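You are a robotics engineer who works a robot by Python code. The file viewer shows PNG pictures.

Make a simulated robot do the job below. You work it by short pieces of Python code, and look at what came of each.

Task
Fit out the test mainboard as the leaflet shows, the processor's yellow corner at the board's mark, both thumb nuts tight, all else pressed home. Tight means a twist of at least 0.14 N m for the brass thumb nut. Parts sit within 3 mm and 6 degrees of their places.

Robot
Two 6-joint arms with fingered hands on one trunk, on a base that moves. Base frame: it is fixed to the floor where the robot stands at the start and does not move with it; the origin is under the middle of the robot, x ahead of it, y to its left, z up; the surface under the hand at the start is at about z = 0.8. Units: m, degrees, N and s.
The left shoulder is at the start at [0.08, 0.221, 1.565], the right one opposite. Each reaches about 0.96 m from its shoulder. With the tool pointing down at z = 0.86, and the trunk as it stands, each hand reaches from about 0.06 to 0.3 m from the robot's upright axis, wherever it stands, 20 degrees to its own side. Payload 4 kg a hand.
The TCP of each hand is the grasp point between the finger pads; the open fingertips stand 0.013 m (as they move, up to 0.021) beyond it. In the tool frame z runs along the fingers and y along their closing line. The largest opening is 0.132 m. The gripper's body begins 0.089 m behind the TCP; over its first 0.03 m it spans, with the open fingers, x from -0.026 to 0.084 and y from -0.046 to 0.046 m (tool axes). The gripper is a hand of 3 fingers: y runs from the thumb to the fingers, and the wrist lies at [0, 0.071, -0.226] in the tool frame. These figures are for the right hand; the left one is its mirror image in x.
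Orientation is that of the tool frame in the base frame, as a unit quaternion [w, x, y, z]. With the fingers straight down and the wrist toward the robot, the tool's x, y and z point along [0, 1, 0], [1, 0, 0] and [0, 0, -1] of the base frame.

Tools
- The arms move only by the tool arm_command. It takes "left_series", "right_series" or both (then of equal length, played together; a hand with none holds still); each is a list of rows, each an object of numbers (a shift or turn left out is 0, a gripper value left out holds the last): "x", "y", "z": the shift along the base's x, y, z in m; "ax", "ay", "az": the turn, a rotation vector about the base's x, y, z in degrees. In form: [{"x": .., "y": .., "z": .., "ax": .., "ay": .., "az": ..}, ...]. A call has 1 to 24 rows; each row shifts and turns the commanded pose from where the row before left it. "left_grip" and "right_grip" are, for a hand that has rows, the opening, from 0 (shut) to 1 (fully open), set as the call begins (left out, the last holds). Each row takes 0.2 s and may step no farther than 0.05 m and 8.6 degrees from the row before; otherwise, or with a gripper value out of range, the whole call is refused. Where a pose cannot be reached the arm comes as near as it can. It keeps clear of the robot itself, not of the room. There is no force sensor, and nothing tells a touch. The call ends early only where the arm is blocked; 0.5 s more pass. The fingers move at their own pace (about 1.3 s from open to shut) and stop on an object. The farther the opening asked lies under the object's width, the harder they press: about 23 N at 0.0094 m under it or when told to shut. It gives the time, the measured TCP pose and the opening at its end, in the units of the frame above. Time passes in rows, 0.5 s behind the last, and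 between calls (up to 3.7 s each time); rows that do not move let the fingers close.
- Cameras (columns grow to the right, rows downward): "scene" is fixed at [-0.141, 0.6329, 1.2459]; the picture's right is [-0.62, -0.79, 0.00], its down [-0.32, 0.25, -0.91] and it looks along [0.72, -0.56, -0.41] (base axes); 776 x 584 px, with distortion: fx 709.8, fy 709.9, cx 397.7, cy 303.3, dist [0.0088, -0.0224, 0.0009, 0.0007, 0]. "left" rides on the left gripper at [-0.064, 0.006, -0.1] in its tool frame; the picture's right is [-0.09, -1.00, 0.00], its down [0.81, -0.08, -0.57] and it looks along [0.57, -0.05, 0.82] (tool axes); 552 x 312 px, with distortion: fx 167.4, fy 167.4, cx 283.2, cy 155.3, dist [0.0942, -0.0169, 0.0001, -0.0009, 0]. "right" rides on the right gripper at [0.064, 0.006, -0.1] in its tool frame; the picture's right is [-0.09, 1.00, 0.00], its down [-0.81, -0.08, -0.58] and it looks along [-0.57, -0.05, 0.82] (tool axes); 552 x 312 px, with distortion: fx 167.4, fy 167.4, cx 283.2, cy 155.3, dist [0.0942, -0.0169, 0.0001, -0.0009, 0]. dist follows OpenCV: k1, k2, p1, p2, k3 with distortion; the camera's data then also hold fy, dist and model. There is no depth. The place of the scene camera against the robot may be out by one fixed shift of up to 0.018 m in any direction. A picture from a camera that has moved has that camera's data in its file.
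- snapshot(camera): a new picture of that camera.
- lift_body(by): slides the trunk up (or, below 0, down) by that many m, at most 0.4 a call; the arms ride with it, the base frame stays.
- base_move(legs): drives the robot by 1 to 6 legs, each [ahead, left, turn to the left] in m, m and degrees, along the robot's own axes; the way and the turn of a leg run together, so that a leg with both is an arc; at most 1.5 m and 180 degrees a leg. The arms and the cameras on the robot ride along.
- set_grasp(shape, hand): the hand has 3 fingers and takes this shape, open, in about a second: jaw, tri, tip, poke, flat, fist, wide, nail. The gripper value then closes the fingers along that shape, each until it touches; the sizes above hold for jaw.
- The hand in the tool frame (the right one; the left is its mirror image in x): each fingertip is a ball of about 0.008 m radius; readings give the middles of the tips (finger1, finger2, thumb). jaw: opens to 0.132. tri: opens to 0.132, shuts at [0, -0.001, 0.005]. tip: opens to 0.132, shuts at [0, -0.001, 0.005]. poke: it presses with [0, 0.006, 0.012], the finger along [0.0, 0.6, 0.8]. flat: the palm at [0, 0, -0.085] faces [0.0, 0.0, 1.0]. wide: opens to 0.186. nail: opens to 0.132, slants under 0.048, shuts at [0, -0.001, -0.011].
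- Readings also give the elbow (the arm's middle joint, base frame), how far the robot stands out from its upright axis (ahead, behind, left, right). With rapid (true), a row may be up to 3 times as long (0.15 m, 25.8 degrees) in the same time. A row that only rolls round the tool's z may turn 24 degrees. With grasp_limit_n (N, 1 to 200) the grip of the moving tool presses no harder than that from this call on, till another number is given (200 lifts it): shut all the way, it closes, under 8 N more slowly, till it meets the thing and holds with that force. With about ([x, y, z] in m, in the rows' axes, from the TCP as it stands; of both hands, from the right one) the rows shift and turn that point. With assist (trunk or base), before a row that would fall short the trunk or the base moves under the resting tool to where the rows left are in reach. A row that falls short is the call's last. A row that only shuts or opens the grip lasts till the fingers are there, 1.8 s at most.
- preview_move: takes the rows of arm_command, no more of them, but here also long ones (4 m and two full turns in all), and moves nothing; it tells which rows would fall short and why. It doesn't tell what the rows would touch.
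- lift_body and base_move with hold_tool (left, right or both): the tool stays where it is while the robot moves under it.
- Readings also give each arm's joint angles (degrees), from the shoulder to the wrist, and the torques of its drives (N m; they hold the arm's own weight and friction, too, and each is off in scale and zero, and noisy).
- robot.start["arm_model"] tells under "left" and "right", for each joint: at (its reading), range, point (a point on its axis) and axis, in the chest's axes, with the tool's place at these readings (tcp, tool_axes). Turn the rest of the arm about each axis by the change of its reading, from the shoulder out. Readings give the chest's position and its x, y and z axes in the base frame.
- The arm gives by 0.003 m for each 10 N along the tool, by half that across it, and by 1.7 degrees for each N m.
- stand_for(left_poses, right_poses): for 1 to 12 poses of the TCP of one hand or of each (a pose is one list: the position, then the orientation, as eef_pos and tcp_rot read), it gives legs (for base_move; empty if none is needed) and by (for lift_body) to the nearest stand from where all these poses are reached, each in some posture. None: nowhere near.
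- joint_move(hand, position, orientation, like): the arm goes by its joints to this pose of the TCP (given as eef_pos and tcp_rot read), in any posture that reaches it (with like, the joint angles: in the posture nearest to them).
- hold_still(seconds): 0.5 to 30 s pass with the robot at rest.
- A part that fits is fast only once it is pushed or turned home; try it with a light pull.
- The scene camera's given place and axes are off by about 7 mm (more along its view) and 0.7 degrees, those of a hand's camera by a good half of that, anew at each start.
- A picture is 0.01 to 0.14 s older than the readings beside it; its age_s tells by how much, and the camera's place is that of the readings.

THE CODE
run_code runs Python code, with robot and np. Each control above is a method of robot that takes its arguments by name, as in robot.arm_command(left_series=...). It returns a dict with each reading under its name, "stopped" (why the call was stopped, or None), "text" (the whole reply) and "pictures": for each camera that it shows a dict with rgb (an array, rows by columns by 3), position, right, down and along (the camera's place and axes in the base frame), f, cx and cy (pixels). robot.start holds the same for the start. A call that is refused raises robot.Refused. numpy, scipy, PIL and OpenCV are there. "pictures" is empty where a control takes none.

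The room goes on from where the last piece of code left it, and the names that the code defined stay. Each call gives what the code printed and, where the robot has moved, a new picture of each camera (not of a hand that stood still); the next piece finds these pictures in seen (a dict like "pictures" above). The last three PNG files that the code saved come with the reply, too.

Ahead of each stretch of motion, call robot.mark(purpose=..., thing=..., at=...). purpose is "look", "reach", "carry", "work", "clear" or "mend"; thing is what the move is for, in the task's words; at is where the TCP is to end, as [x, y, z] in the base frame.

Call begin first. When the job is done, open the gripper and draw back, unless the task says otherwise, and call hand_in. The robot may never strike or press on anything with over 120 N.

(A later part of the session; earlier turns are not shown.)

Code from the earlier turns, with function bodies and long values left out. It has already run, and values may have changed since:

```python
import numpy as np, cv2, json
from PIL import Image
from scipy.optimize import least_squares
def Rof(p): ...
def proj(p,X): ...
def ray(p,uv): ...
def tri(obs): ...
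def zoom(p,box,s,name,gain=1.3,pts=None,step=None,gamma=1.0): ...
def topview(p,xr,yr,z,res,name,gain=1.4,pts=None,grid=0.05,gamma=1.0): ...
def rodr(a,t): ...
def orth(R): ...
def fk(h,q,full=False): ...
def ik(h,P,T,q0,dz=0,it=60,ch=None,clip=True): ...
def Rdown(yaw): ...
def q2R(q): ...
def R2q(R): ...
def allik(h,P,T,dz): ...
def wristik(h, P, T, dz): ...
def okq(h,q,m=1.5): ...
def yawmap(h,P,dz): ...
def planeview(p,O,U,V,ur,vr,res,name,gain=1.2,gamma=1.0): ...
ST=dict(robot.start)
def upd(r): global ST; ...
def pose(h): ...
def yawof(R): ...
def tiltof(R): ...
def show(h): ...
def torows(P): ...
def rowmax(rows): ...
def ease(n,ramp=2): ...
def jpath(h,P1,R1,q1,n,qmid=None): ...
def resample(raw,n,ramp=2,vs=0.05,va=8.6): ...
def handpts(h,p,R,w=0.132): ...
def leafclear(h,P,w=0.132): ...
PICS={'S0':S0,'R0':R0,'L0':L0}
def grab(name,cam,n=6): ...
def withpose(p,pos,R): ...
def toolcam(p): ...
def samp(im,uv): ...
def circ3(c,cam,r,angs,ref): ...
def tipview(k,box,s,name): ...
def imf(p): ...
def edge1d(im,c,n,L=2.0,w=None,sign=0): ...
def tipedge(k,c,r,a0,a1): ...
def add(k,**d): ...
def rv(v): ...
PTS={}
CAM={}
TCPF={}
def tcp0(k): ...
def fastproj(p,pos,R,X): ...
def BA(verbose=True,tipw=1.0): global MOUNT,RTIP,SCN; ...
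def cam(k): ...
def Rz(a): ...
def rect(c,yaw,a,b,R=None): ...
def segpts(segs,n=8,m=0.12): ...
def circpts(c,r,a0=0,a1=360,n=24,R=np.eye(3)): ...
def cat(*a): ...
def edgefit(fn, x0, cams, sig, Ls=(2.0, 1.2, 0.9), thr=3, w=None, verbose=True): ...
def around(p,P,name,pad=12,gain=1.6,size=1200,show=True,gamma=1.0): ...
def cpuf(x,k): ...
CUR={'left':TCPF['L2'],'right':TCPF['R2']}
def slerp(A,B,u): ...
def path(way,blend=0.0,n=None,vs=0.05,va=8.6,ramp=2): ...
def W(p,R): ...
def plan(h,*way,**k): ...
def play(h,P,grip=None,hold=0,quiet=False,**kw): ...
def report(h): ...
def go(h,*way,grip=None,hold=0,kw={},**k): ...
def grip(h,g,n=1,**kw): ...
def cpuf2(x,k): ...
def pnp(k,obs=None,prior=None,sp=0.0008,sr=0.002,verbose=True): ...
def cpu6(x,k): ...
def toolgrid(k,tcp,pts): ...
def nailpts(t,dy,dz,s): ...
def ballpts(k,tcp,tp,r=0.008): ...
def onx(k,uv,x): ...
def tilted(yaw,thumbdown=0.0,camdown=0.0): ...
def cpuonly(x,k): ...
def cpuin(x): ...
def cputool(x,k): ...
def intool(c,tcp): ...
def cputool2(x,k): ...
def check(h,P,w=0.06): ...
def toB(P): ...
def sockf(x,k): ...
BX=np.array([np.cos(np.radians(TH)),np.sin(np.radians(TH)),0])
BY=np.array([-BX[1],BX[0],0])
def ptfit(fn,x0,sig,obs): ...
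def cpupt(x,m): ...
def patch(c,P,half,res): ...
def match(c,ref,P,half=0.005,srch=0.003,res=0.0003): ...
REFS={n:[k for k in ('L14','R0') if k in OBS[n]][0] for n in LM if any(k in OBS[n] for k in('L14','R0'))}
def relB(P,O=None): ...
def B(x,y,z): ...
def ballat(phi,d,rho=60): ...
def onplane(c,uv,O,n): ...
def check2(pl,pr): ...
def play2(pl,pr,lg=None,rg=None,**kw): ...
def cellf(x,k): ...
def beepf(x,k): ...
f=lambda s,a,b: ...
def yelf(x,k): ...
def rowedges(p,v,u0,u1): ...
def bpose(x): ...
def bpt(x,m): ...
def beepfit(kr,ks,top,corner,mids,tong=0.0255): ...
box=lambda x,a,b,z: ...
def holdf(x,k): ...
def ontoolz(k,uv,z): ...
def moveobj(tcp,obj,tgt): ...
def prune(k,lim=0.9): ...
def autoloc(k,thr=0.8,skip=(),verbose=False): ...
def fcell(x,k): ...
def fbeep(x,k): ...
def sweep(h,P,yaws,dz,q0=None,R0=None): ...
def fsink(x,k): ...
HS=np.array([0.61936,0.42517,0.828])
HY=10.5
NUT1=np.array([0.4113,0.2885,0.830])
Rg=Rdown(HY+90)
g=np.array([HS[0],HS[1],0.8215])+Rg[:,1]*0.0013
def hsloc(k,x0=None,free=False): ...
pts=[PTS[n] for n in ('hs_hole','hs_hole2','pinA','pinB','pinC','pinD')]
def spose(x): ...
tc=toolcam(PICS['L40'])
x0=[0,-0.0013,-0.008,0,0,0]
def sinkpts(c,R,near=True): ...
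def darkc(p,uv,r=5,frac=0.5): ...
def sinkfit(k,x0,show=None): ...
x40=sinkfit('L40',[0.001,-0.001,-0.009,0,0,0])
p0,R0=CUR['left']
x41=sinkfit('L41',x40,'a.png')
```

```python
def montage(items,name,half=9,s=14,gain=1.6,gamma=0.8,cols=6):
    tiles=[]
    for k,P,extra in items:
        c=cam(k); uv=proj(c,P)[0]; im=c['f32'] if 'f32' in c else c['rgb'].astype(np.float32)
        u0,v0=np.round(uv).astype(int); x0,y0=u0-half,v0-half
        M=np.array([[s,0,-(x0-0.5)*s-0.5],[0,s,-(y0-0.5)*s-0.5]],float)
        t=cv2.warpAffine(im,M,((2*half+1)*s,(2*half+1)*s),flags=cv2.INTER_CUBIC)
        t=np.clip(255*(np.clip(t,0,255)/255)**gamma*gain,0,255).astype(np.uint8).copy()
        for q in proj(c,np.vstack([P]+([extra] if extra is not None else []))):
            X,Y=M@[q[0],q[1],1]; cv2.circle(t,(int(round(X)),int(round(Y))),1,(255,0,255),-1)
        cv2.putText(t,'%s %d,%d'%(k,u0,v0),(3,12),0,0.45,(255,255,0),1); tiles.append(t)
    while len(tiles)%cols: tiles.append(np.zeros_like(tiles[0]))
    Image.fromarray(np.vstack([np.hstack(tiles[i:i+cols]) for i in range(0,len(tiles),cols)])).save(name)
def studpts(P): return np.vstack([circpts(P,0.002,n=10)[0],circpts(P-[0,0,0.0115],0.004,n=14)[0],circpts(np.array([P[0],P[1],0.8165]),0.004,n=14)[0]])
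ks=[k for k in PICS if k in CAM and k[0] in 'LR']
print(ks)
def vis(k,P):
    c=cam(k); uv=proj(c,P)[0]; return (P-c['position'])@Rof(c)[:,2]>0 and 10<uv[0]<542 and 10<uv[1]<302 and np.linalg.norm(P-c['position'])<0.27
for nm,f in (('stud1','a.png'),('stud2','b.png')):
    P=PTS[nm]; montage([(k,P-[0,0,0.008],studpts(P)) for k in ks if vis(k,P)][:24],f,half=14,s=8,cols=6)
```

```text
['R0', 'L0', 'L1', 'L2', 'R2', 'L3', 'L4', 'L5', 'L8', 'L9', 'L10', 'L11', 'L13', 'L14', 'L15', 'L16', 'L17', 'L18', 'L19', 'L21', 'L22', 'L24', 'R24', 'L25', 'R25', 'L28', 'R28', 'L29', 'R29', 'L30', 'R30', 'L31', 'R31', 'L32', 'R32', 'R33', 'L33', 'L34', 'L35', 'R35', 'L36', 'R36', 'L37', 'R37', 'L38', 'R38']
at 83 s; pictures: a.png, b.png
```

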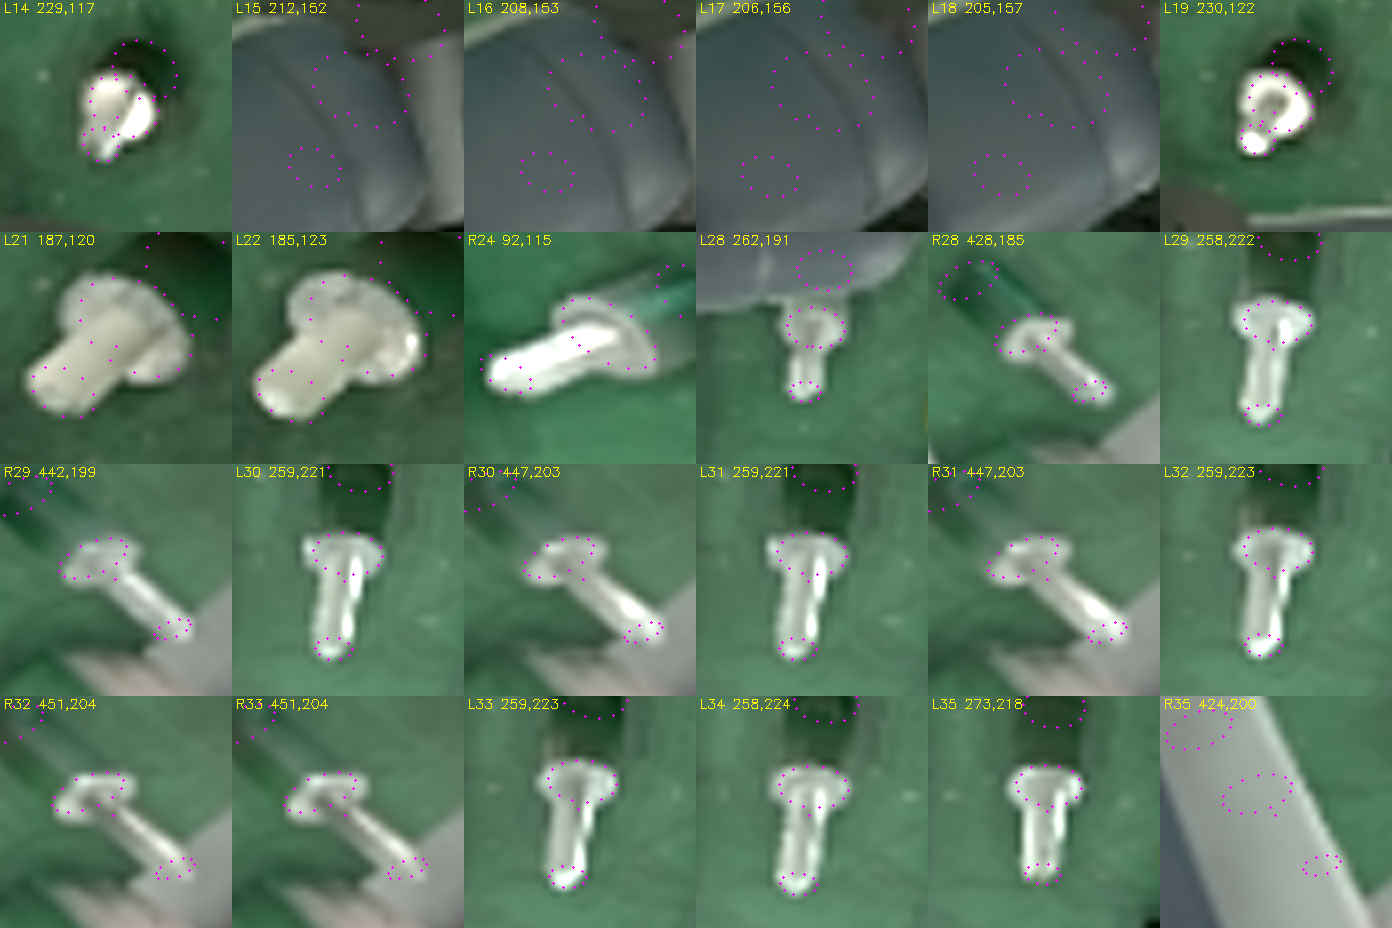

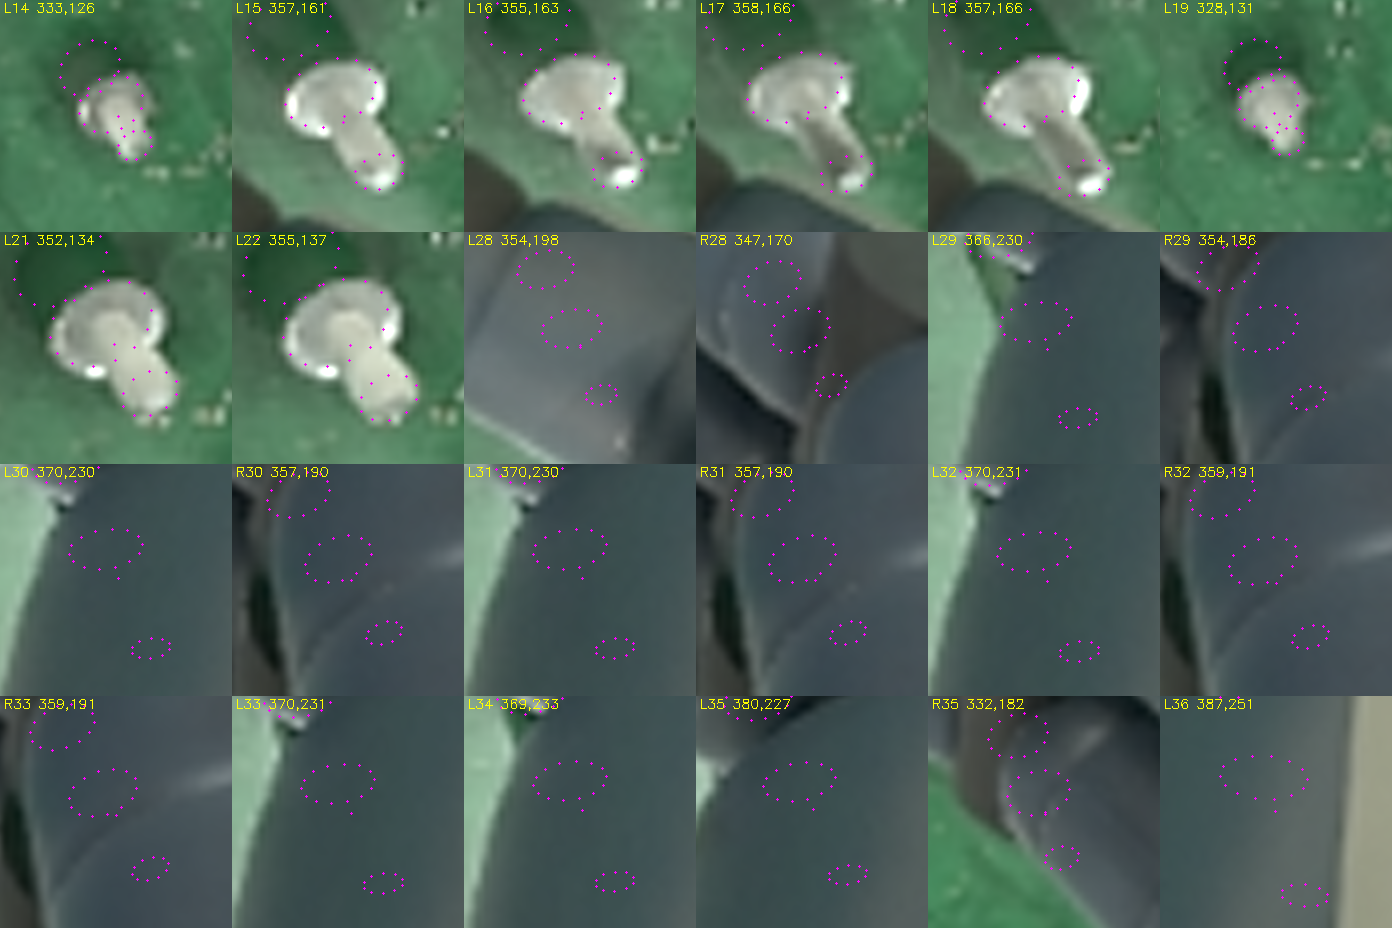

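```python
def fstud(x,k):
    c=cam(k); P=np.array([x[0],x[1],x[2]]); d=c['position']-P; a=np.degrees(np.arctan2(d[1],d[0]))
    side=np.array([-d[1],d[0],0]); side/=np.linalg.norm(side)
    L=[circpts(P,x[3],a-125,a+125,n=16)]
    L.append(segpts([(P+s*side*x[4]+[0,0,0.005],P+s*side*x[4]+[0,0,0.011]) for s in(-1,1)],4))
    return cat(*L)
s1=edgefit(fstud,list(PTS['stud1'][:2])+[0.828,0.004,0.002],{k:cam(k) for k in ('L14','L19','L21','L22','R24','R28','L29','L31','R31','L34','L35')},[0.001]*5,Ls=(1.2,0.9))
s2=edgefit(fstud,list(PTS['stud2'][:2])+[0.828,0.004,0.002],{k:cam(k) for k in ('L14','L15','L16','L17','L18','L19','L21','L22')},[0.001]*5,Ls=(1.2,0.9))
ST1=np.array([s1[0],s1[1],0.828]); ST2=np.array([s2[0],s2[1],0.828]); d=ST1-ST2
print(relB(ST1),relB(ST2),np.linalg.norm(d),np.degrees(np.arctan2(d[1],d[0])))
SC=(ST1+ST2)/2; SYAW=np.degrees(np.arctan2(d[1],d[0]))-90
def tcp_for(x,sp,objfn):  # tool pose that puts the held object (pose objfn(x) in the tool) at pose sp
    c,R=objfn(x); Rt=sp[1]@R.T; return (sp[0]-Rt@c,Rt)
def sinkat(dx,dy,dz): return (SC+1e-3*(dx*BX+dy*BY)+[0,0,0.0244+dz*1e-3],Rz(SYAW-90))
hov=tcp_for(x41,sinkat(0,0,19),spose); print(hov[0],yawof(hov[1]),tiltof(hov[1]))
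P=plan('left',W([0.585,0.40,0.895],100),W([0.52,0.27,0.905],92),W([0.495,0.05,0.905],55),(hov[0]+[-0.005,0.04,0.022],Rdown(20)),hov,blend=0.04,n=22)
check('left',P)
q=np.array(ST['left_joint angles'],float)
for p,R in P:
    q,e=ik('left',p,R,q,-0.13,clip=False); print(p.round(3),round(yawof(R)),q.round(0))
```

```text
fit [0.50174, -0.08764, 0.8285, 0.00428, 0.00205] sd [3e-05, 2e-05, 5e-05, 2e-05, 2e-05] rms px 0.26 {'L14': '24/24', 'L19': '24/24', 'L21': '24/24', 'L22': '24/24', 'R24': '24/24', 'R28': '24/24', 'L29': '24/24', 'L31': '24/24', 'R31': '24/24', 'L34': '24/24', 'L35': '24/24'}
fit [0.52937, -0.18804, 0.82844, 0.00436, 0.00204] sd [9e-05, 0.00015, 0.00021, 2e-05, 3e-05] rms px 0.18 {'L14': '24/24', 'L15': '24/24', 'L16': '24/24', 'L17': '24/24', 'L18': '24/24', 'L19': '24/24', 'L21': '24/24', 'L22': '24/24'}
[[ 0.22 52.11  8.09]] [[ -0.17 -52.03   8.09]] 0.10413439472485629 105.38440425434442
[ 0.5168 -0.139   0.8628] 15.54444076538244 [-0.4257  0.1532]
rows 22 max [0.034 5.806] leaf (np.float64(0.047), np.float64(0.024))
left hand would fall short: row 16 (row 16: joint 5 at its end (1 is at the shoulder); short by 0.016 m and 4.0 degrees; another posture of the arm reaches the last pose; with assist the robot looks for a place from which the rows are in reach)
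[0.616 0.426 0.844] 101 [ 28.  38.   0.  43.  38. -94.  71.]
[0.611 0.422 0.852] 100 [ 28.  35.   0.  49.  38. -96.  73.]
[0.6   0.413 0.87 ] 100 [  27.   32.    0.   58.   39. -100.   76.]
[0.583 0.392 0.89 ] 100 [  26.   27.    0.   69.   40. -105.   81.]
[0.567 0.363 0.898] 98 [  24.   22.    0.   77.   40. -108.   84.]
[0.552 0.333 0.9  ] 96 [  21.   19.    0.   83.   41. -109.   86.]
[0.537 0.303 0.902] 94 [  19.   15.    0.   88.   41. -110.   88.]
[0.524 0.272 0.904] 92 [  15.   12.    0.   93.   42. -110.   90.]
[0.517 0.239 0.905] 87 [  11.   11.    0.   94.   42. -111.   89.]
[0.513 0.206 0.905] 81 [   7.   11.    0.   95.   42. -112.   88.]
[0.509 0.172 0.905] 76 [   2.   11.    0.   95.   42. -113.   87.]
[0.505 0.138 0.905] 70 [  -2.   11.    0.   94.   42. -113.   86.]
[0.501 0.105 0.905] 64 [  -7.   12.    0.   93.   42. -114.   85.]
[0.498 0.071 0.905] 59 [ -11.   13.    0.   92.   41. -114.   84.]
[0.497 0.041 0.903] 53 [ -15.   15.    0.   89.   41. -115.   82.]
[0.499 0.016 0.9  ] 47 [ -18.   17.    0.   85.   40. -115.   79.]
[ 0.502 -0.009  0.897] 41 [ -21.   20.    0.   80.   39. -116.   75.]
[ 0.504 -0.033  0.894] 35 [ -24.   23.    0.   75.   38. -116.   71.]
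[ 0.507 -0.058  0.89 ] 30 [ -27.   27.    0.   70.   36. -116.   67.]
[ 0.51  -0.082  0.886] 24 [ -29.   30.    0.   63.   35. -115.   62.]
[ 0.513 -0.109  0.878] 19 [ -32.   35.    0.   53.   33. -113.   57.]
[ 0.516 -0.129  0.868] 17 [ -33.   39.    0.   44.   31. -109.   54.]
[ 0.517 -0.139  0.863] 16 [ -34.   42.    0.   38.   31. -107.   52.]
at 83 s; pictures: scene
```

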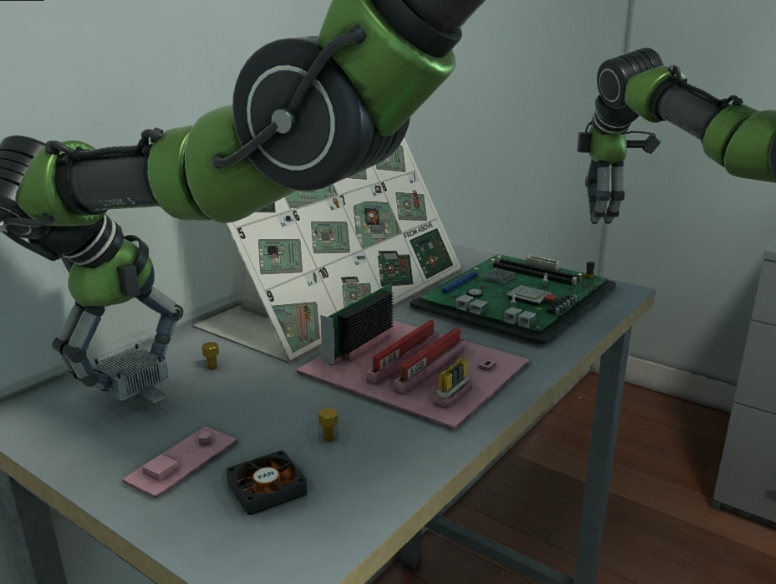

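```python
zoom(cam('S38'),(310,275,410,375),11,'a.png',gain=1.8,gamma=0.7)
zoom(cam('L38'),(400,175,552,290),8,'b.png',gain=1.8,gamma=0.7)
P=plan('left',W([0.585,0.40,0.897],101),W([0.515,0.27,0.91],102),W([0.497,0.05,0.908],78),(hov[0]+[-0.003,0.035,0.018],Rdown(30)),hov,blend=0.04,n=23)
check('left',P)
q=np.array(ST['left_joint angles'],float); Q=[]
for p,R in P:
    q,e=ik('left',p,R,q,-0.13,clip=False); Q.append(q[5].round(0))
print(Q)
```

```text
rows 23 max [0.038 6.478] leaf (np.float64(0.052), np.float64(0.024))
every row is in reach
[np.float64(-94.0), np.float64(-96.0), np.float64(-101.0), np.float64(-105.0), np.float64(-106.0), np.float64(-106.0), np.float64(-106.0), np.float64(-105.0), np.float64(-105.0), np.float64(-104.0), np.float64(-104.0), np.float64(-103.0), np.float64(-102.0), np.float64(-103.0), np.float64(-104.0), np.float64(-105.0), np.float64(-107.0), np.float64(-108.0), np.float64(-109.0), np.float64(-109.0), np.float64(-109.0), np.float64(-109.0), np.float64(-108.0), np.float64(-107.0)]
at 83 s; pictures: scene, a.png, b.png
```

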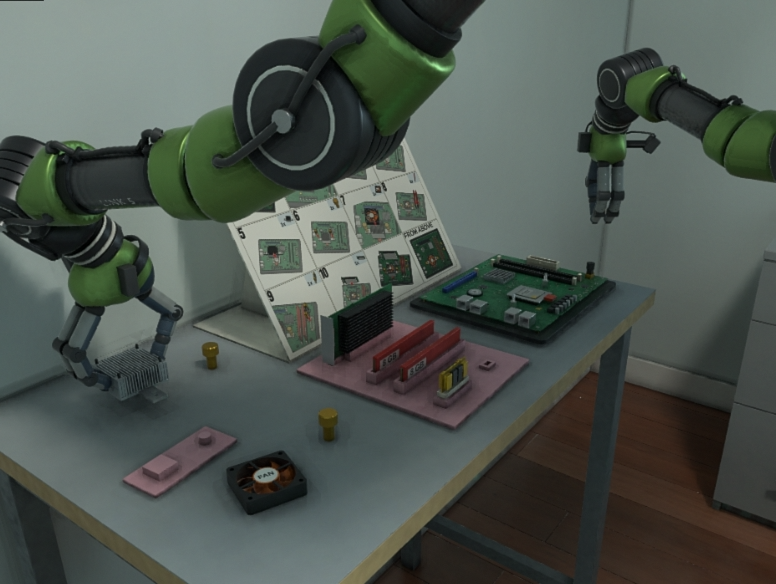

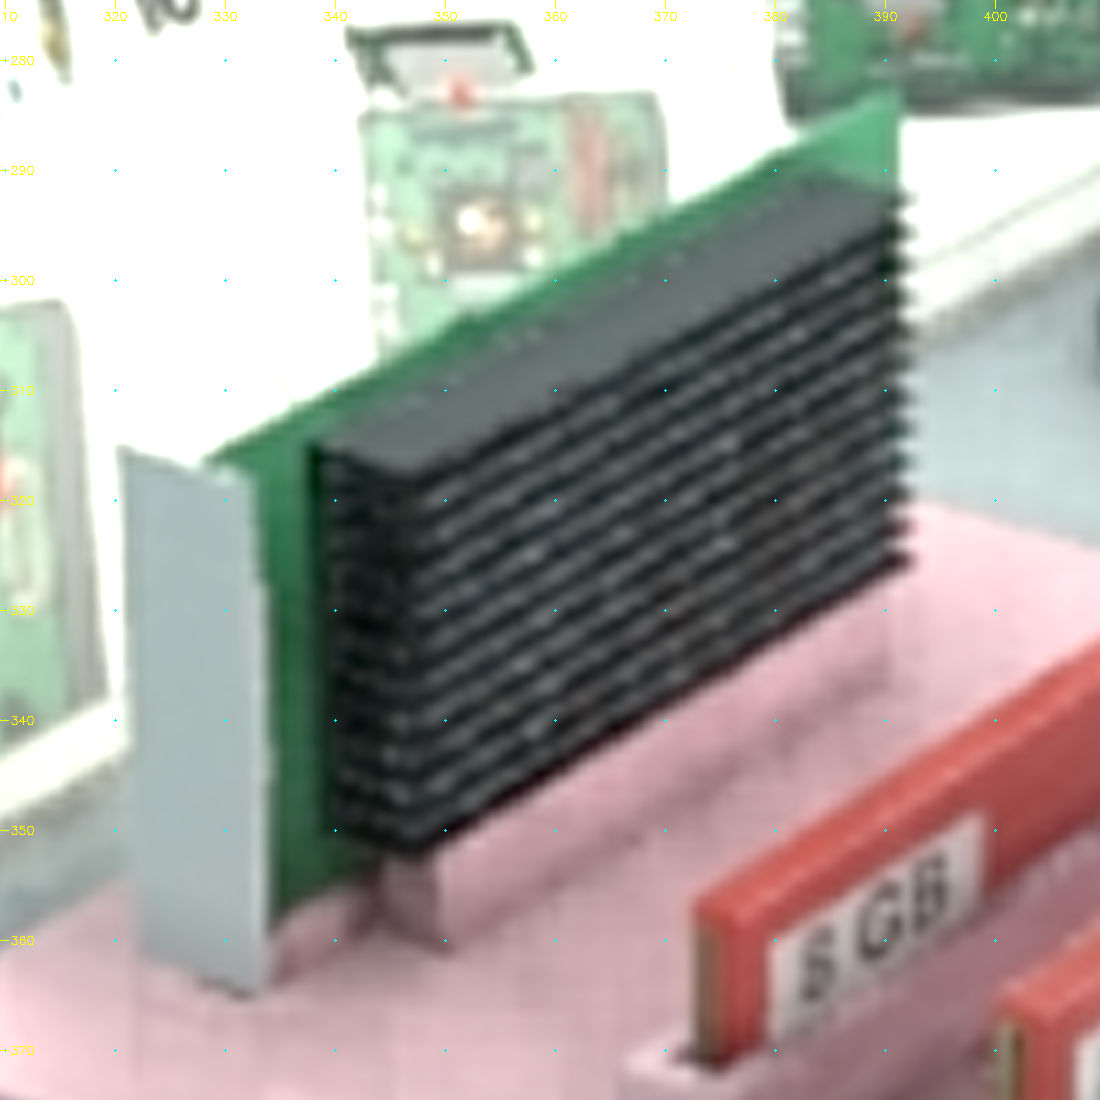

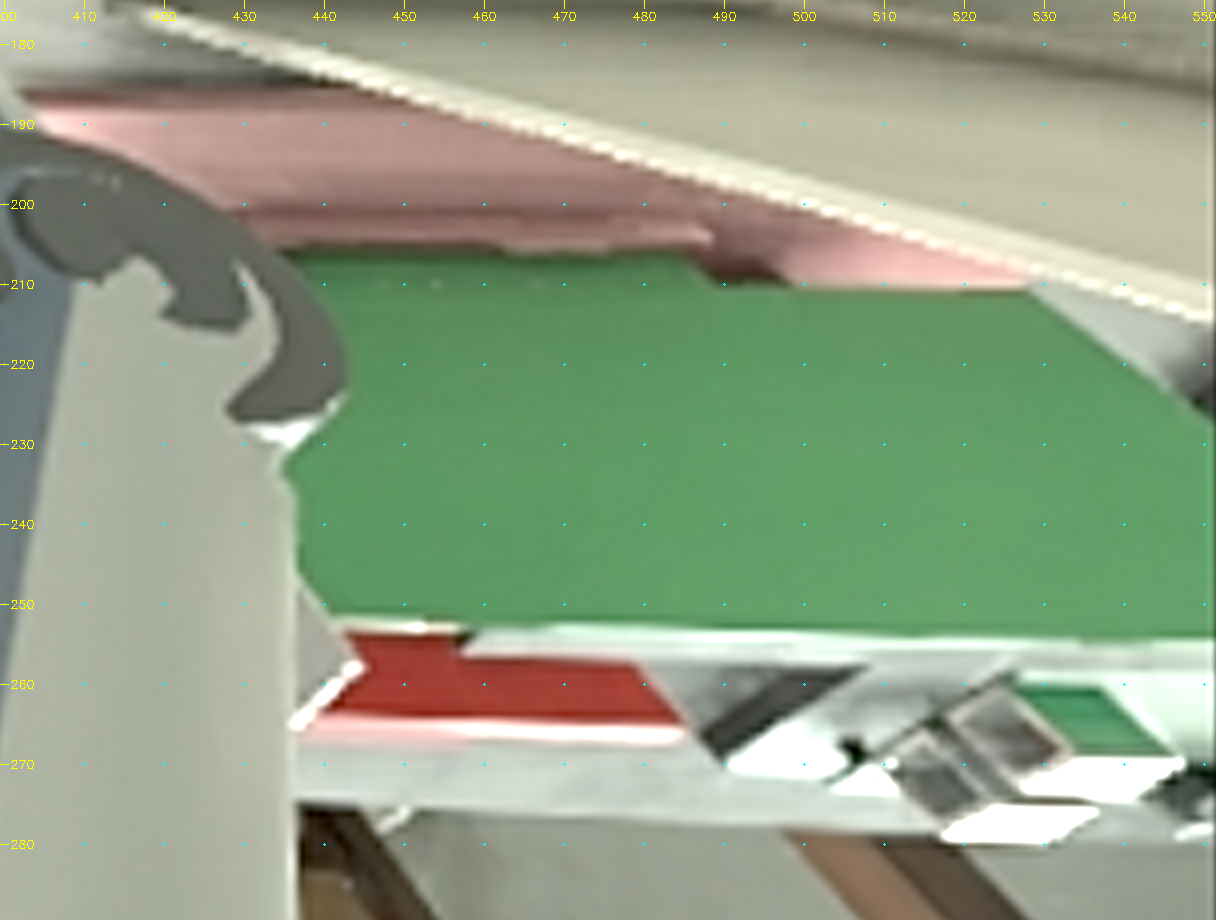

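```python
robot.mark(purpose='carry',thing='heat sink to the studs',at=hov[0].tolist())
play('left',P)
grab('L42','left',10); grab('S42','scene',16); grab('R42','right',10)
print(ST['left_fingertips'])
x42=sinkfit('L42',x41)
Image.fromarray(np.clip(PICS['L42']['f32']*1.3,0,255).astype(np.uint8)).resize((1380,780),Image.BICUBIC).save('a.png')
zoom(cam('S42'),(480,220,590,320),10,'b.png',gain=1.6,gamma=0.8)
print({n:proj(cam('L42'),PTS[n])[0].round(0).tolist() for n in REFS})
```

```text
left t=89.1 p=[ 0.5157 -0.1387  0.8626] err(mm)=[-1.1  0.3 -0.2] yaw=15.53 tilt=[-0.5   0.09] w=0.0600 q=[-34.1, 40.9, 0.0, 40.7, 31.0, -107.7, 52.4] stop=None
   > left joints allow a turn about the tool's z of: [30.0, -120.0]
[[-0.0117, 0.0348, -0.0027], [0.0127, 0.0354, -0.0026], [0.0005, -0.0373, -0.0041]]
L42 sink in tool [ 1.11 -1.09 -8.44] [-0.87  0.84  0.15] pt res [ 0.05 -0.07  0.15  0.17 -0.18 -0.24 -0.02 -0.04  0.2  -0.29] edge rms 0.23
{'chipA': [242.0, 173.0], 'chipB': [341.0, 44.0], 'chipC': [373.0, -3.0], 'chipD': [197.0, 124.0], 'hold_c': [208.0, 153.0], 'yel': [398.0, -146.0], 'screwNR': [438.0, -154.0], 'latch_a0': [350.0, 1.0], 'latch_b0': [365.0, -59.0], 'atxNL': [265.0, -163.0], 'atxFL': [123.0, -180.0], 'atxNR': [265.0, -221.0], 'atxFR': [127.0, -207.0], 'screwFR': [59.0, -132.0], 'mark': [306.0, 154.0], 'pci_l': [122.0, 74.0], 'latch_a1': [70.0, -46.0], 'latch_b1': [44.0, -112.0], 'smd0': [230.0, 138.0], 'smd1': [233.0, 134.0], 'smd2': [227.0, 124.0], 'smd3': [226.0, 78.0], 'smd4': [224.0, 65.0], 'smd5': [230.0, 74.0], 'smd6': [230.0, 24.0], 'smd7': [257.0, 27.0], 'smd8': [305.0, 31.0], 'smd9': [229.0, 154.0], 'smd10': [237.0, 169.0], 'smd11': [251.0, 158.0], 'smd12': [155.0, 20.0], 'smd13': [189.0, 6.0], 'smd14': [200.0, 32.0], 'smd15': [163.0, 4.0], 'chipE': [195.0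, 173.0], 'screwFL': [165.0, 186.0], 'smdb0': [161.0, 168.0], 'smdb1': [153.0, 157.0], 'smdb2': [144.0, 136.0], 'smdb3': [139.0, 127.0], 'smdb4': [130.0, 112.0], 'smdb5': [119.0, 85.0], 'smdb6': [163.0, 108.0], 'smdb7': [153.0, 71.0], 'smdb8': [157.0, 163.0]}
at 89 s; pictures: scene, left, a.png, b.png
```

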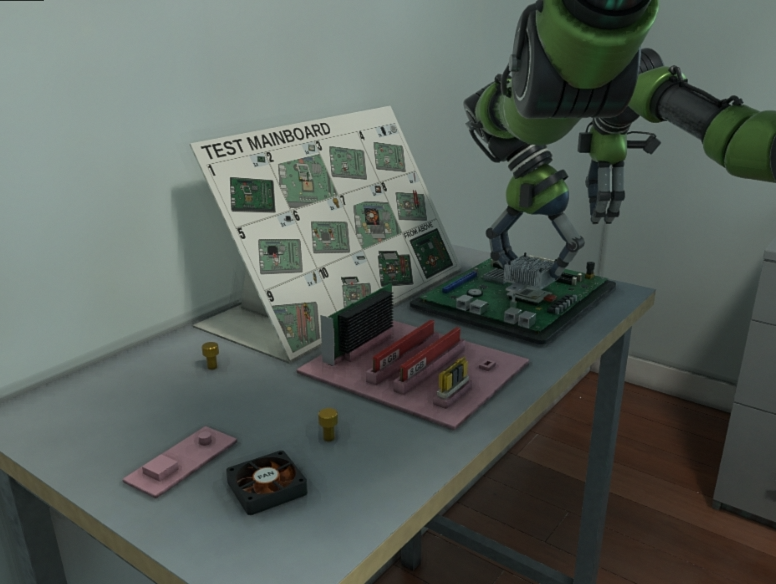

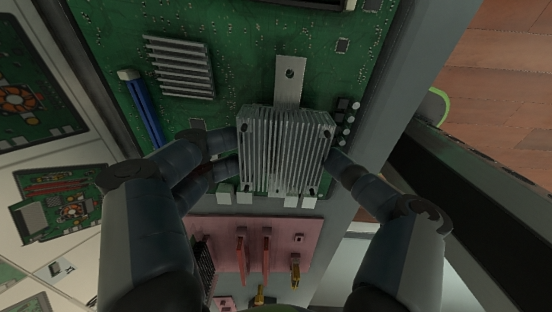

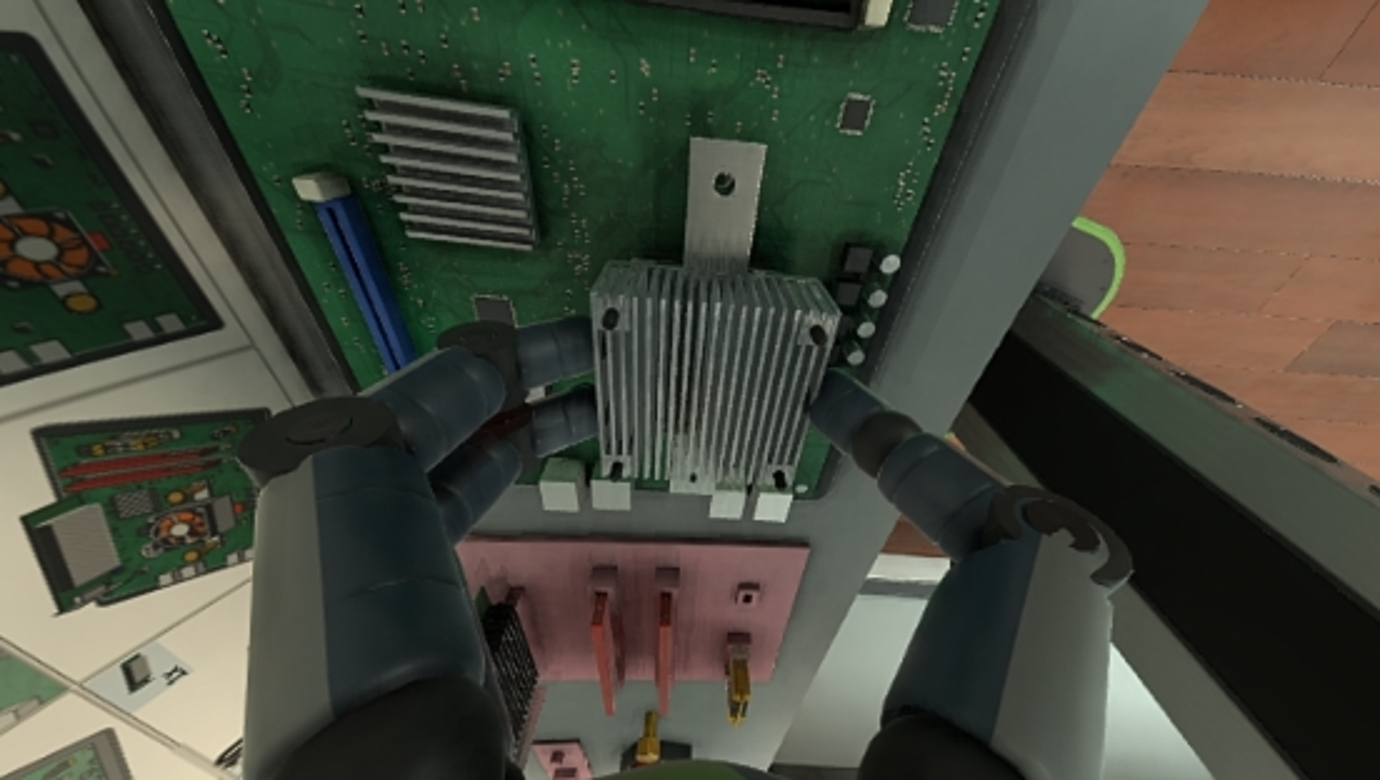

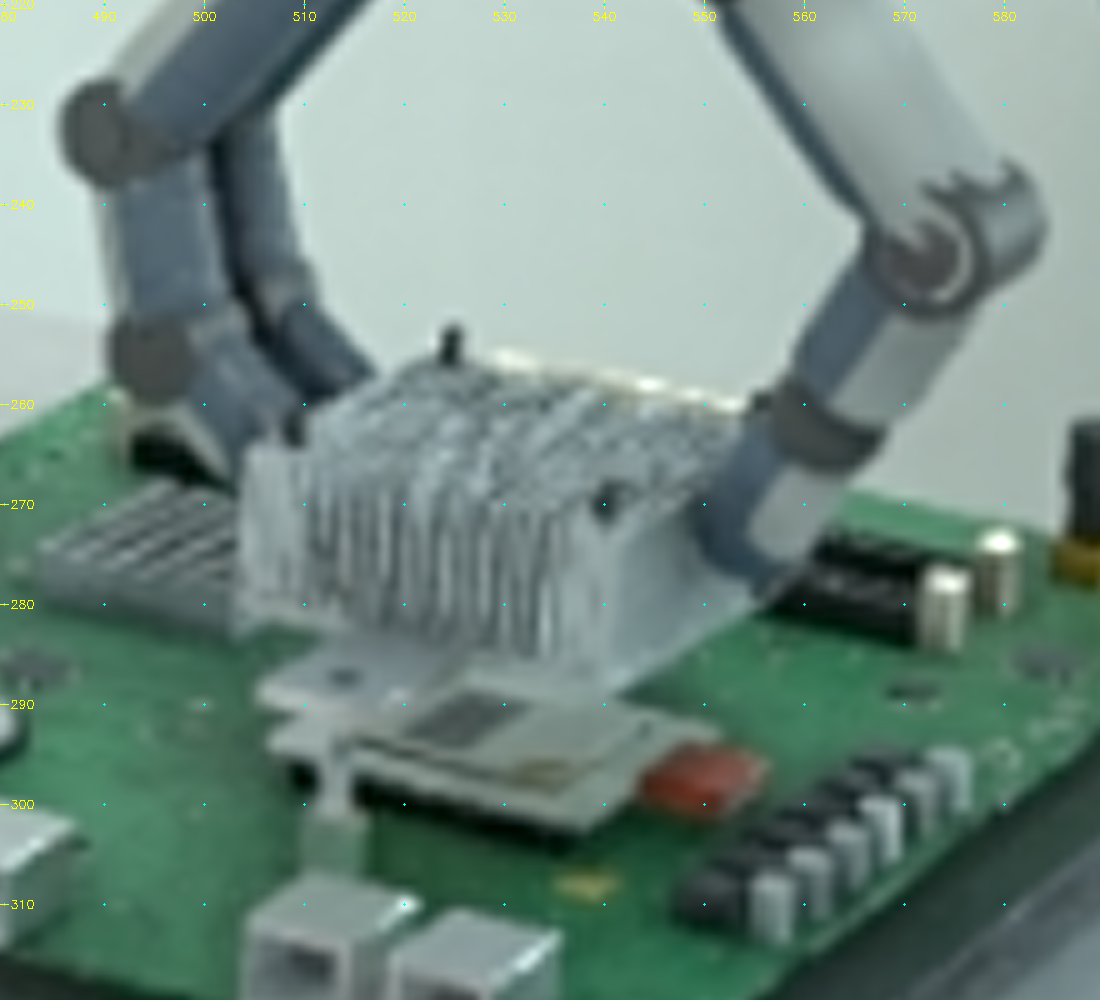

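```python
def sinkfit(k,x0,show=None,prior=None):
    tc=toolcam(PICS[k]); x=np.array(x0,float); x00=x.copy()
    M=[(25,25,3.2),(25,-25,3.2),(-25,-25,3.2),(-25,25,3.2)]
    for it in range(2):
        c,R=spose(x); uv=[darkc(tc,proj(tc,c+R@np.array(m)*1e-3)[0],r) for m,r in zip(M,(5,5,4,4))]
        E,Tn=sinkpts(c,R); E=E[:24];Tn=Tn[:24]; q=proj(tc,E); d=proj(tc,E+1e-4*Tn)-q; d/=np.linalg.norm(d,axis=1,keepdims=True); N=np.c_[d[:,1],-d[:,0]]
        im=imf(tc); e=[edge1d(im,u,n,1.5) for u,n in zip(q,N)]
        ok=np.array([t is not None and m>3 for t,m in e]); q2=q+N*np.array([t or 0 for t,m in e])[:,None]
        def res(x):
            c,R=spose(x); r=[((proj(tc,[c+R@np.array(m)*1e-3 for m in M])-uv)/0.25).ravel()]
            r.append((((proj(tc,sinkpts(c,R)[0][:24])-q2)*N).sum(1)/0.6)[ok]); r.append((x-x00)/np.array([0.001]*3+[0.7]*3))
            return np.concatenate(r)
        s=least_squares(res,x,x_scale=[1e-3]*3+[1]*3,loss='soft_l1'); x=s.x
    print(k,'sink in tool',(x[:3]*1e3).round(2),x[3:].round(2),'pt res',(s.fun[:8]*0.25).round(2))
    return x
x42=sinkfit('L42',x41)
autoloc('L42',skip=('yel','hold_c','mark','chipA'))
def sinkworld(k,x):
    P,R=TCPF[k]; c,Rs=spose(x); c=P+R@c; Rs=R@Rs
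    h2=c+Rs@[0.052,0,-0.0243]; h1=c+Rs@[-0.052,0,-0.0243]
    print('hole2-stud2',relB(h2,ST2),'hole1-stud1',relB(h1,ST1),'lean',np.degrees([Rs[:,2]@BX,Rs[:,2]@BY]).round(2)); return c,Rs
c,Rs=sinkworld('L42',x42); sinkworld('L42',x41)
pts=np.vstack([circpts(ST2+[0,0,0.0114],0.002,n=10)[0],circpts(c+Rs@[0.052,0,-0.0213],0.0025,n=16)[0]])
around(cam('L42'),pts,'a.png',pad=10,gain=1.6,size=700)
h1=c+Rs@[-0.052,0,-0.0213]
around(cam('S42'),[h1,ST1+[0,0,0.0114],ST1],'b.png',pad=10,gain=1.6,size=700)
```

```text
L42 sink in tool [ 1.05 -1.09 -8.54] [-0.56  0.9  -0.01] pt res [-0.08 -0.11  0.14  0.13 -0.03 -0.1   0.05 -0.04]
L42 tcp [ 0.5166 -0.139   0.8611] vs reading [ 0.7 -0.6 -1.4] yaw 15.55 [-0.61  0.13] n 5 rms 0.45
hole2-stud2 [[-0.19  0.15 16.28]] hole1-stud1 [[-0.5  -0.   18.42]] lean [-0.01 -1.18]
hole2-stud2 [[-0.25  0.13 17.38]] hole1-stud1 [[-0.26 -0.   17.42]] lean [ 0.18 -0.02]
at 89 s; pictures: a.png, b.png
```

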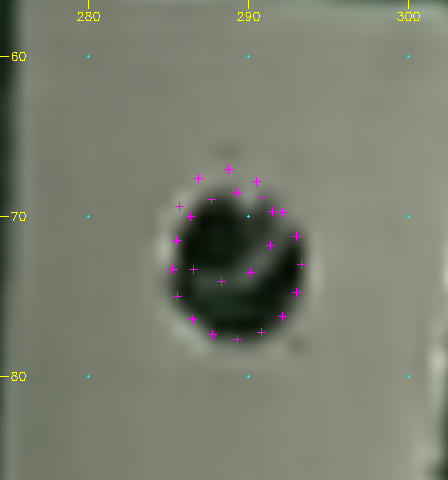

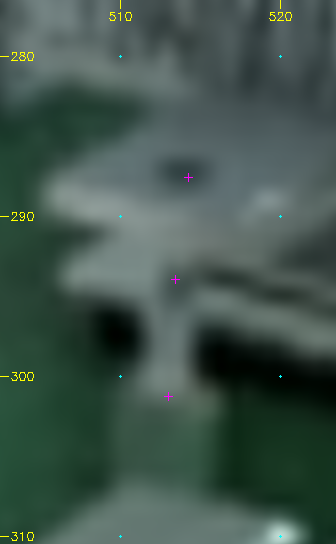

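```python
def corr(h,k,tgt):  # command that moves the true pose TCPF[k] to tgt, relative to the last command
    P,R=TCPF[k]; return (CUR[h][0]+tgt[0]-P, tgt[1]@R.T@CUR[h][1])
t=tcp_for(x42,sinkat(0,0,12.5),spose)
go('left',corr('left','L42',t),n=2)
grab('L43','left',10); grab('S43','scene',16)
x43=sinkfit('L43',x42)
autoloc('L43',skip=('yel','hold_c','mark','chipA'),thr=0.7)
c,Rs=sinkworld('L43',x43)
pts=np.vstack([circpts(ST2+[0,0,0.0114],0.002,n=10)[0],circpts(c+Rs@[0.052,0,-0.0213],0.0025,n=16)[0]])
around(cam('L43'),pts,'a.png',pad=10,gain=1.8,size=700)
h1=c+Rs@[-0.052,0,-0.0213]
around(cam('S43'),[h1,ST1+[0,0,0.0114],ST1],'b.png',pad=10,gain=1.8,size=700)
```

```text
left t=90.1 p=[ 0.5165 -0.1384  0.8582] err(mm)=[-0.6  0.3  0.1] yaw=15.68 tilt=[-0.51 -1.05] w=0.0605 q=[-33.6, 40.6, 0.0, 40.5, 31.6, -107.0, 51.2] stop=None
   > left joints allow a turn about the tool's z of: [40.0, -120.0]
L43 sink in tool [ 1.12 -1.76 -8.19] [-2.1   0.76  0.08] pt res [-0.08 -0.04  0.12 -0.04 -0.    0.1   0.02 -0.17]
L43 tcp [ 0.5174 -0.1386  0.8576] vs reading [ 0.5 -0.2 -0.4] yaw 15.64 [-0.55 -1.06] n 7 rms 0.34
hole2-stud2 [[ 0.58  0.01 13.63]] hole1-stud1 [[ 0.25 -0.12 13.43]] lean [-1.28  0.11]
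at 90 s; pictures: scene, left, a.png, b.png
```

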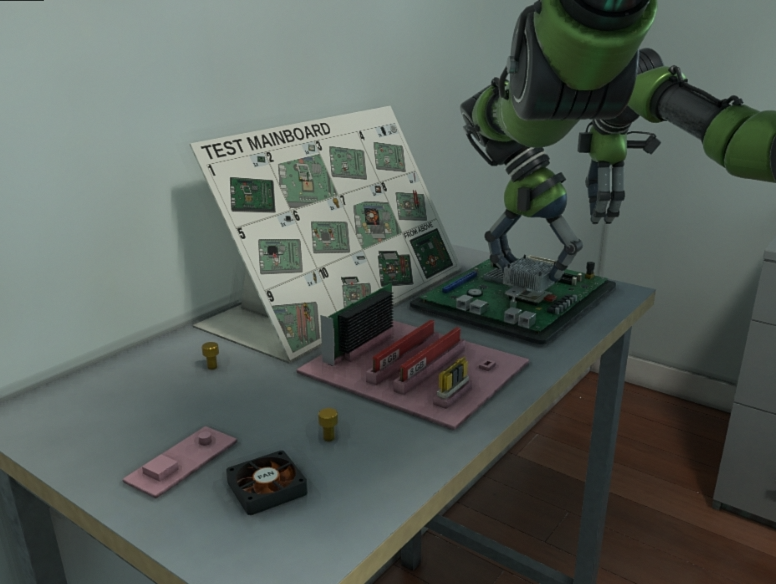

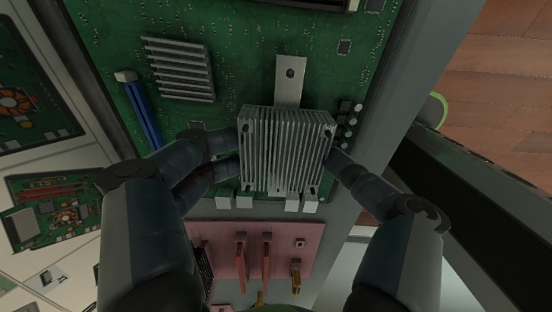

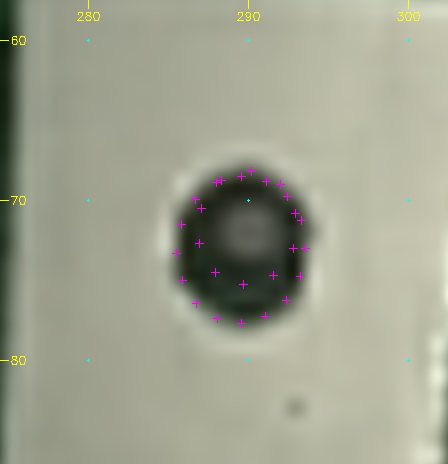

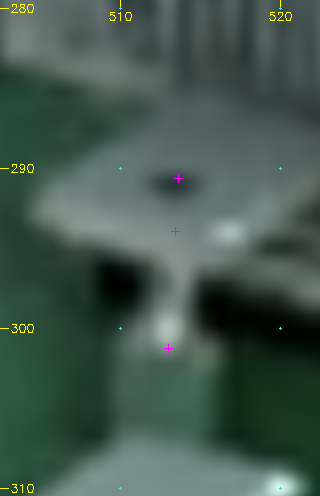

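```python
p,R=CUR['left']
go('left',W(p-0.0002*BX-[0,0,0.0145],R),n=5)
grab('L44','left',10); grab('S44','scene',16)
x44=sinkfit('L44',x43)
autoloc('L44',skip=('yel','hold_c','mark','chipA'),thr=0.7)
c,Rs=sinkworld('L44',x44)
print(ST['left_joint torques'],ST['left_fingertips'])
pts=np.vstack([circpts(ST2+[0,0,0.0114],0.002,n=10)[0],circpts(c+Rs@[0.052,0,-0.0213],0.0025,n=16)[0]])
around(cam('L44'),pts,'a.png',pad=10,gain=1.8,size=700)
zoom(cam('S44'),(490,250,570,320),12,'b.png',gain=1.6,gamma=0.8)
```

```text
left t=91.4 p=[ 0.5164 -0.1382  0.8449] err(mm)=[-0.5  0.6  1.3] yaw=15.52 tilt=[-0.51 -1.05] w=0.0603 q=[-33.6, 42.3, 0.0, 35.1, 31.1, -103.9, 49.2] stop=None
   > left joints allow a turn about the tool's z of: [20.0, -120.0]
L44 sink in tool [ 1.1  -1.78 -8.93] [-1.9   0.74  0.23] pt res [-0.08 -0.04  0.17 -0.03 -0.03 -0.09  0.   -0.03]
L44 tcp [ 0.5177 -0.1389  0.8448] vs reading [ 0.5 -0.4 -0.6] yaw 15.52 [-0.63 -1.11] n 7 rms 0.43
hole2-stud2 [[ 0.5  -0.33  1.6 ]] hole1-stud1 [[ 0.64 -0.46  1.31]] lean [-1.    0.17]
[0.37, 16.82, 0.12, 3.95, 0.2, 0.36, 0.21] [[-0.0117, 0.0351, -0.0031], [0.0119, 0.0334, -0.0033], [0.0005, -0.0374, -0.0028]]
at 91 s; pictures: scene, left, a.png, b.png
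```

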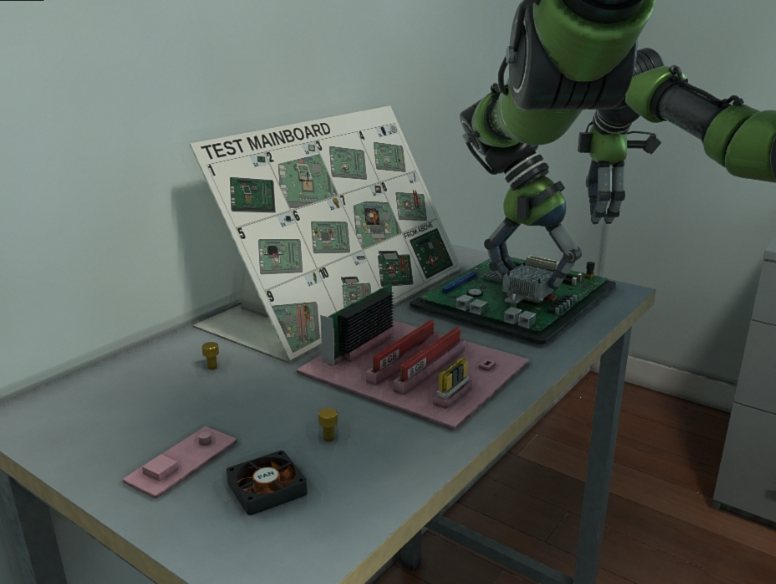

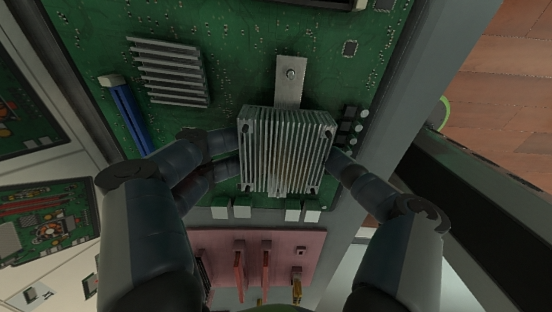

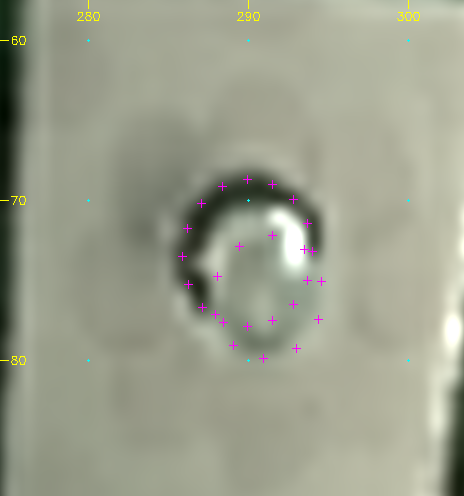

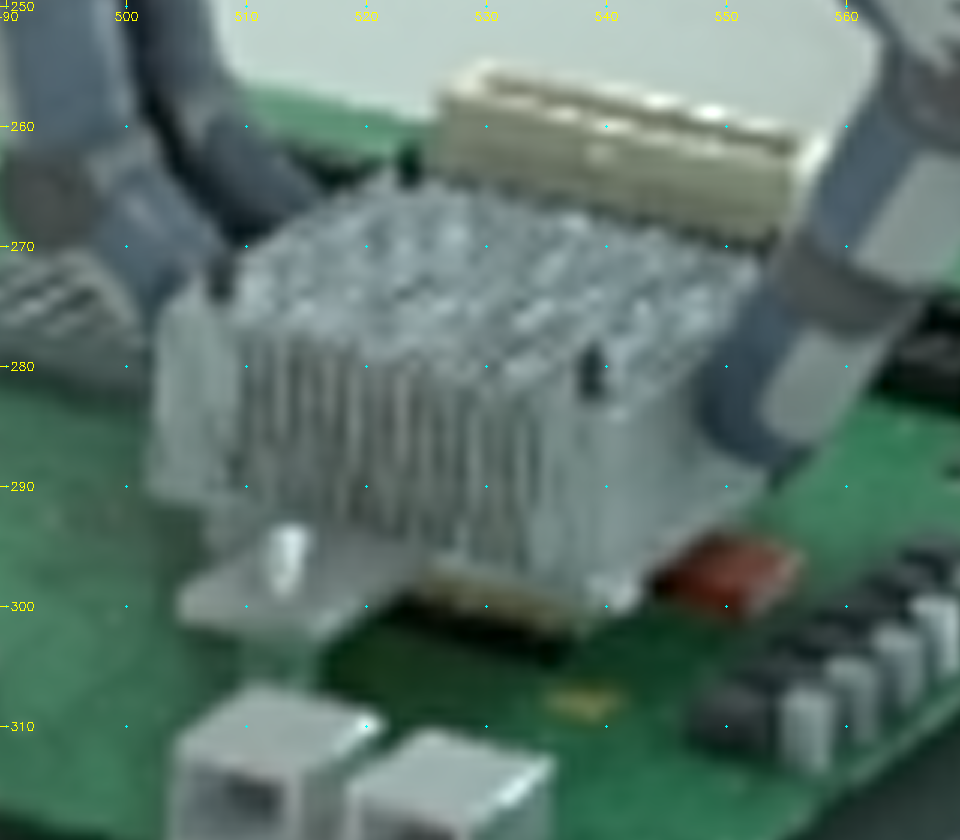

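```python
p,R=CUR['left']
robot.mark(purpose='work',thing='seat the heat sink',at=(p-[0,0,0.003]).tolist())
go('left',W(p-[0,0,0.003],R),n=1)
print(ST['left_joint torques'],ST['left_fingertips'])
grab('L45','left',8); x45=sinkfit('L45',x44); autoloc('L45',skip=('yel','hold_c','mark','chipA'),thr=0.7); c,Rs=sinkworld('L45',x45)
p,R=CUR['left']
hovn=W(NUT1+[0,0,0.038],130)
P=[CUR['left'],W(p+[0,0,0.003],R),W(p+[0,0,0.005],R)]
P+=path([P[-1],W(p+[0,0,0.035],22),W([0.505,-0.10,0.897],45),W([0.46,0.08,0.90],95),W(NUT1+[0.005,-0.03,0.06],125),hovn],blend=0.025,n=19)[1:]
check('left',P)
```

```text
left t=92.1 p=[ 0.5175 -0.1383  0.8441] err(mm)=[0.6 0.5 3.5] yaw=15.52 tilt=[-0.42 -1.12] w=0.0603 q=[-33.6, 42.7, 0.0, 34.0, 31.1, -103.3, 48.8] stop=None
   > left joints allow a turn about the tool's z of: [10.0, -120.0]
[0.53, 13.59, 0.32, 3.0, 0.05, 0.47, 0.19] [[-0.0117, 0.0351, -0.0031], [0.0122, 0.0338, -0.0036], [0.0005, -0.0374, -0.0028]]
L45 sink in tool [  1.26  -1.68 -10.13] [-1.07  0.67  0.43] pt res [-0.01 -0.05  0.24 -0.02  0.03 -0.1  -0.04 -0.05]
L45 tcp [ 0.5181 -0.1391  0.8434] vs reading [ 0.8 -0.9 -0.7] yaw 15.53 [-0.58 -1.15] n 7 rms 0.43
hole2-stud2 [[ 0.47 -0.5   1.49]] hole1-stud1 [[ 0.99 -0.64  0.97]] lean [-0.21  0.29]
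rows 21 max [0.04  6.912] leaf (np.float64(0.111), np.float64(0.216))
every row is in reach
at 92 s; pictures: scene
```

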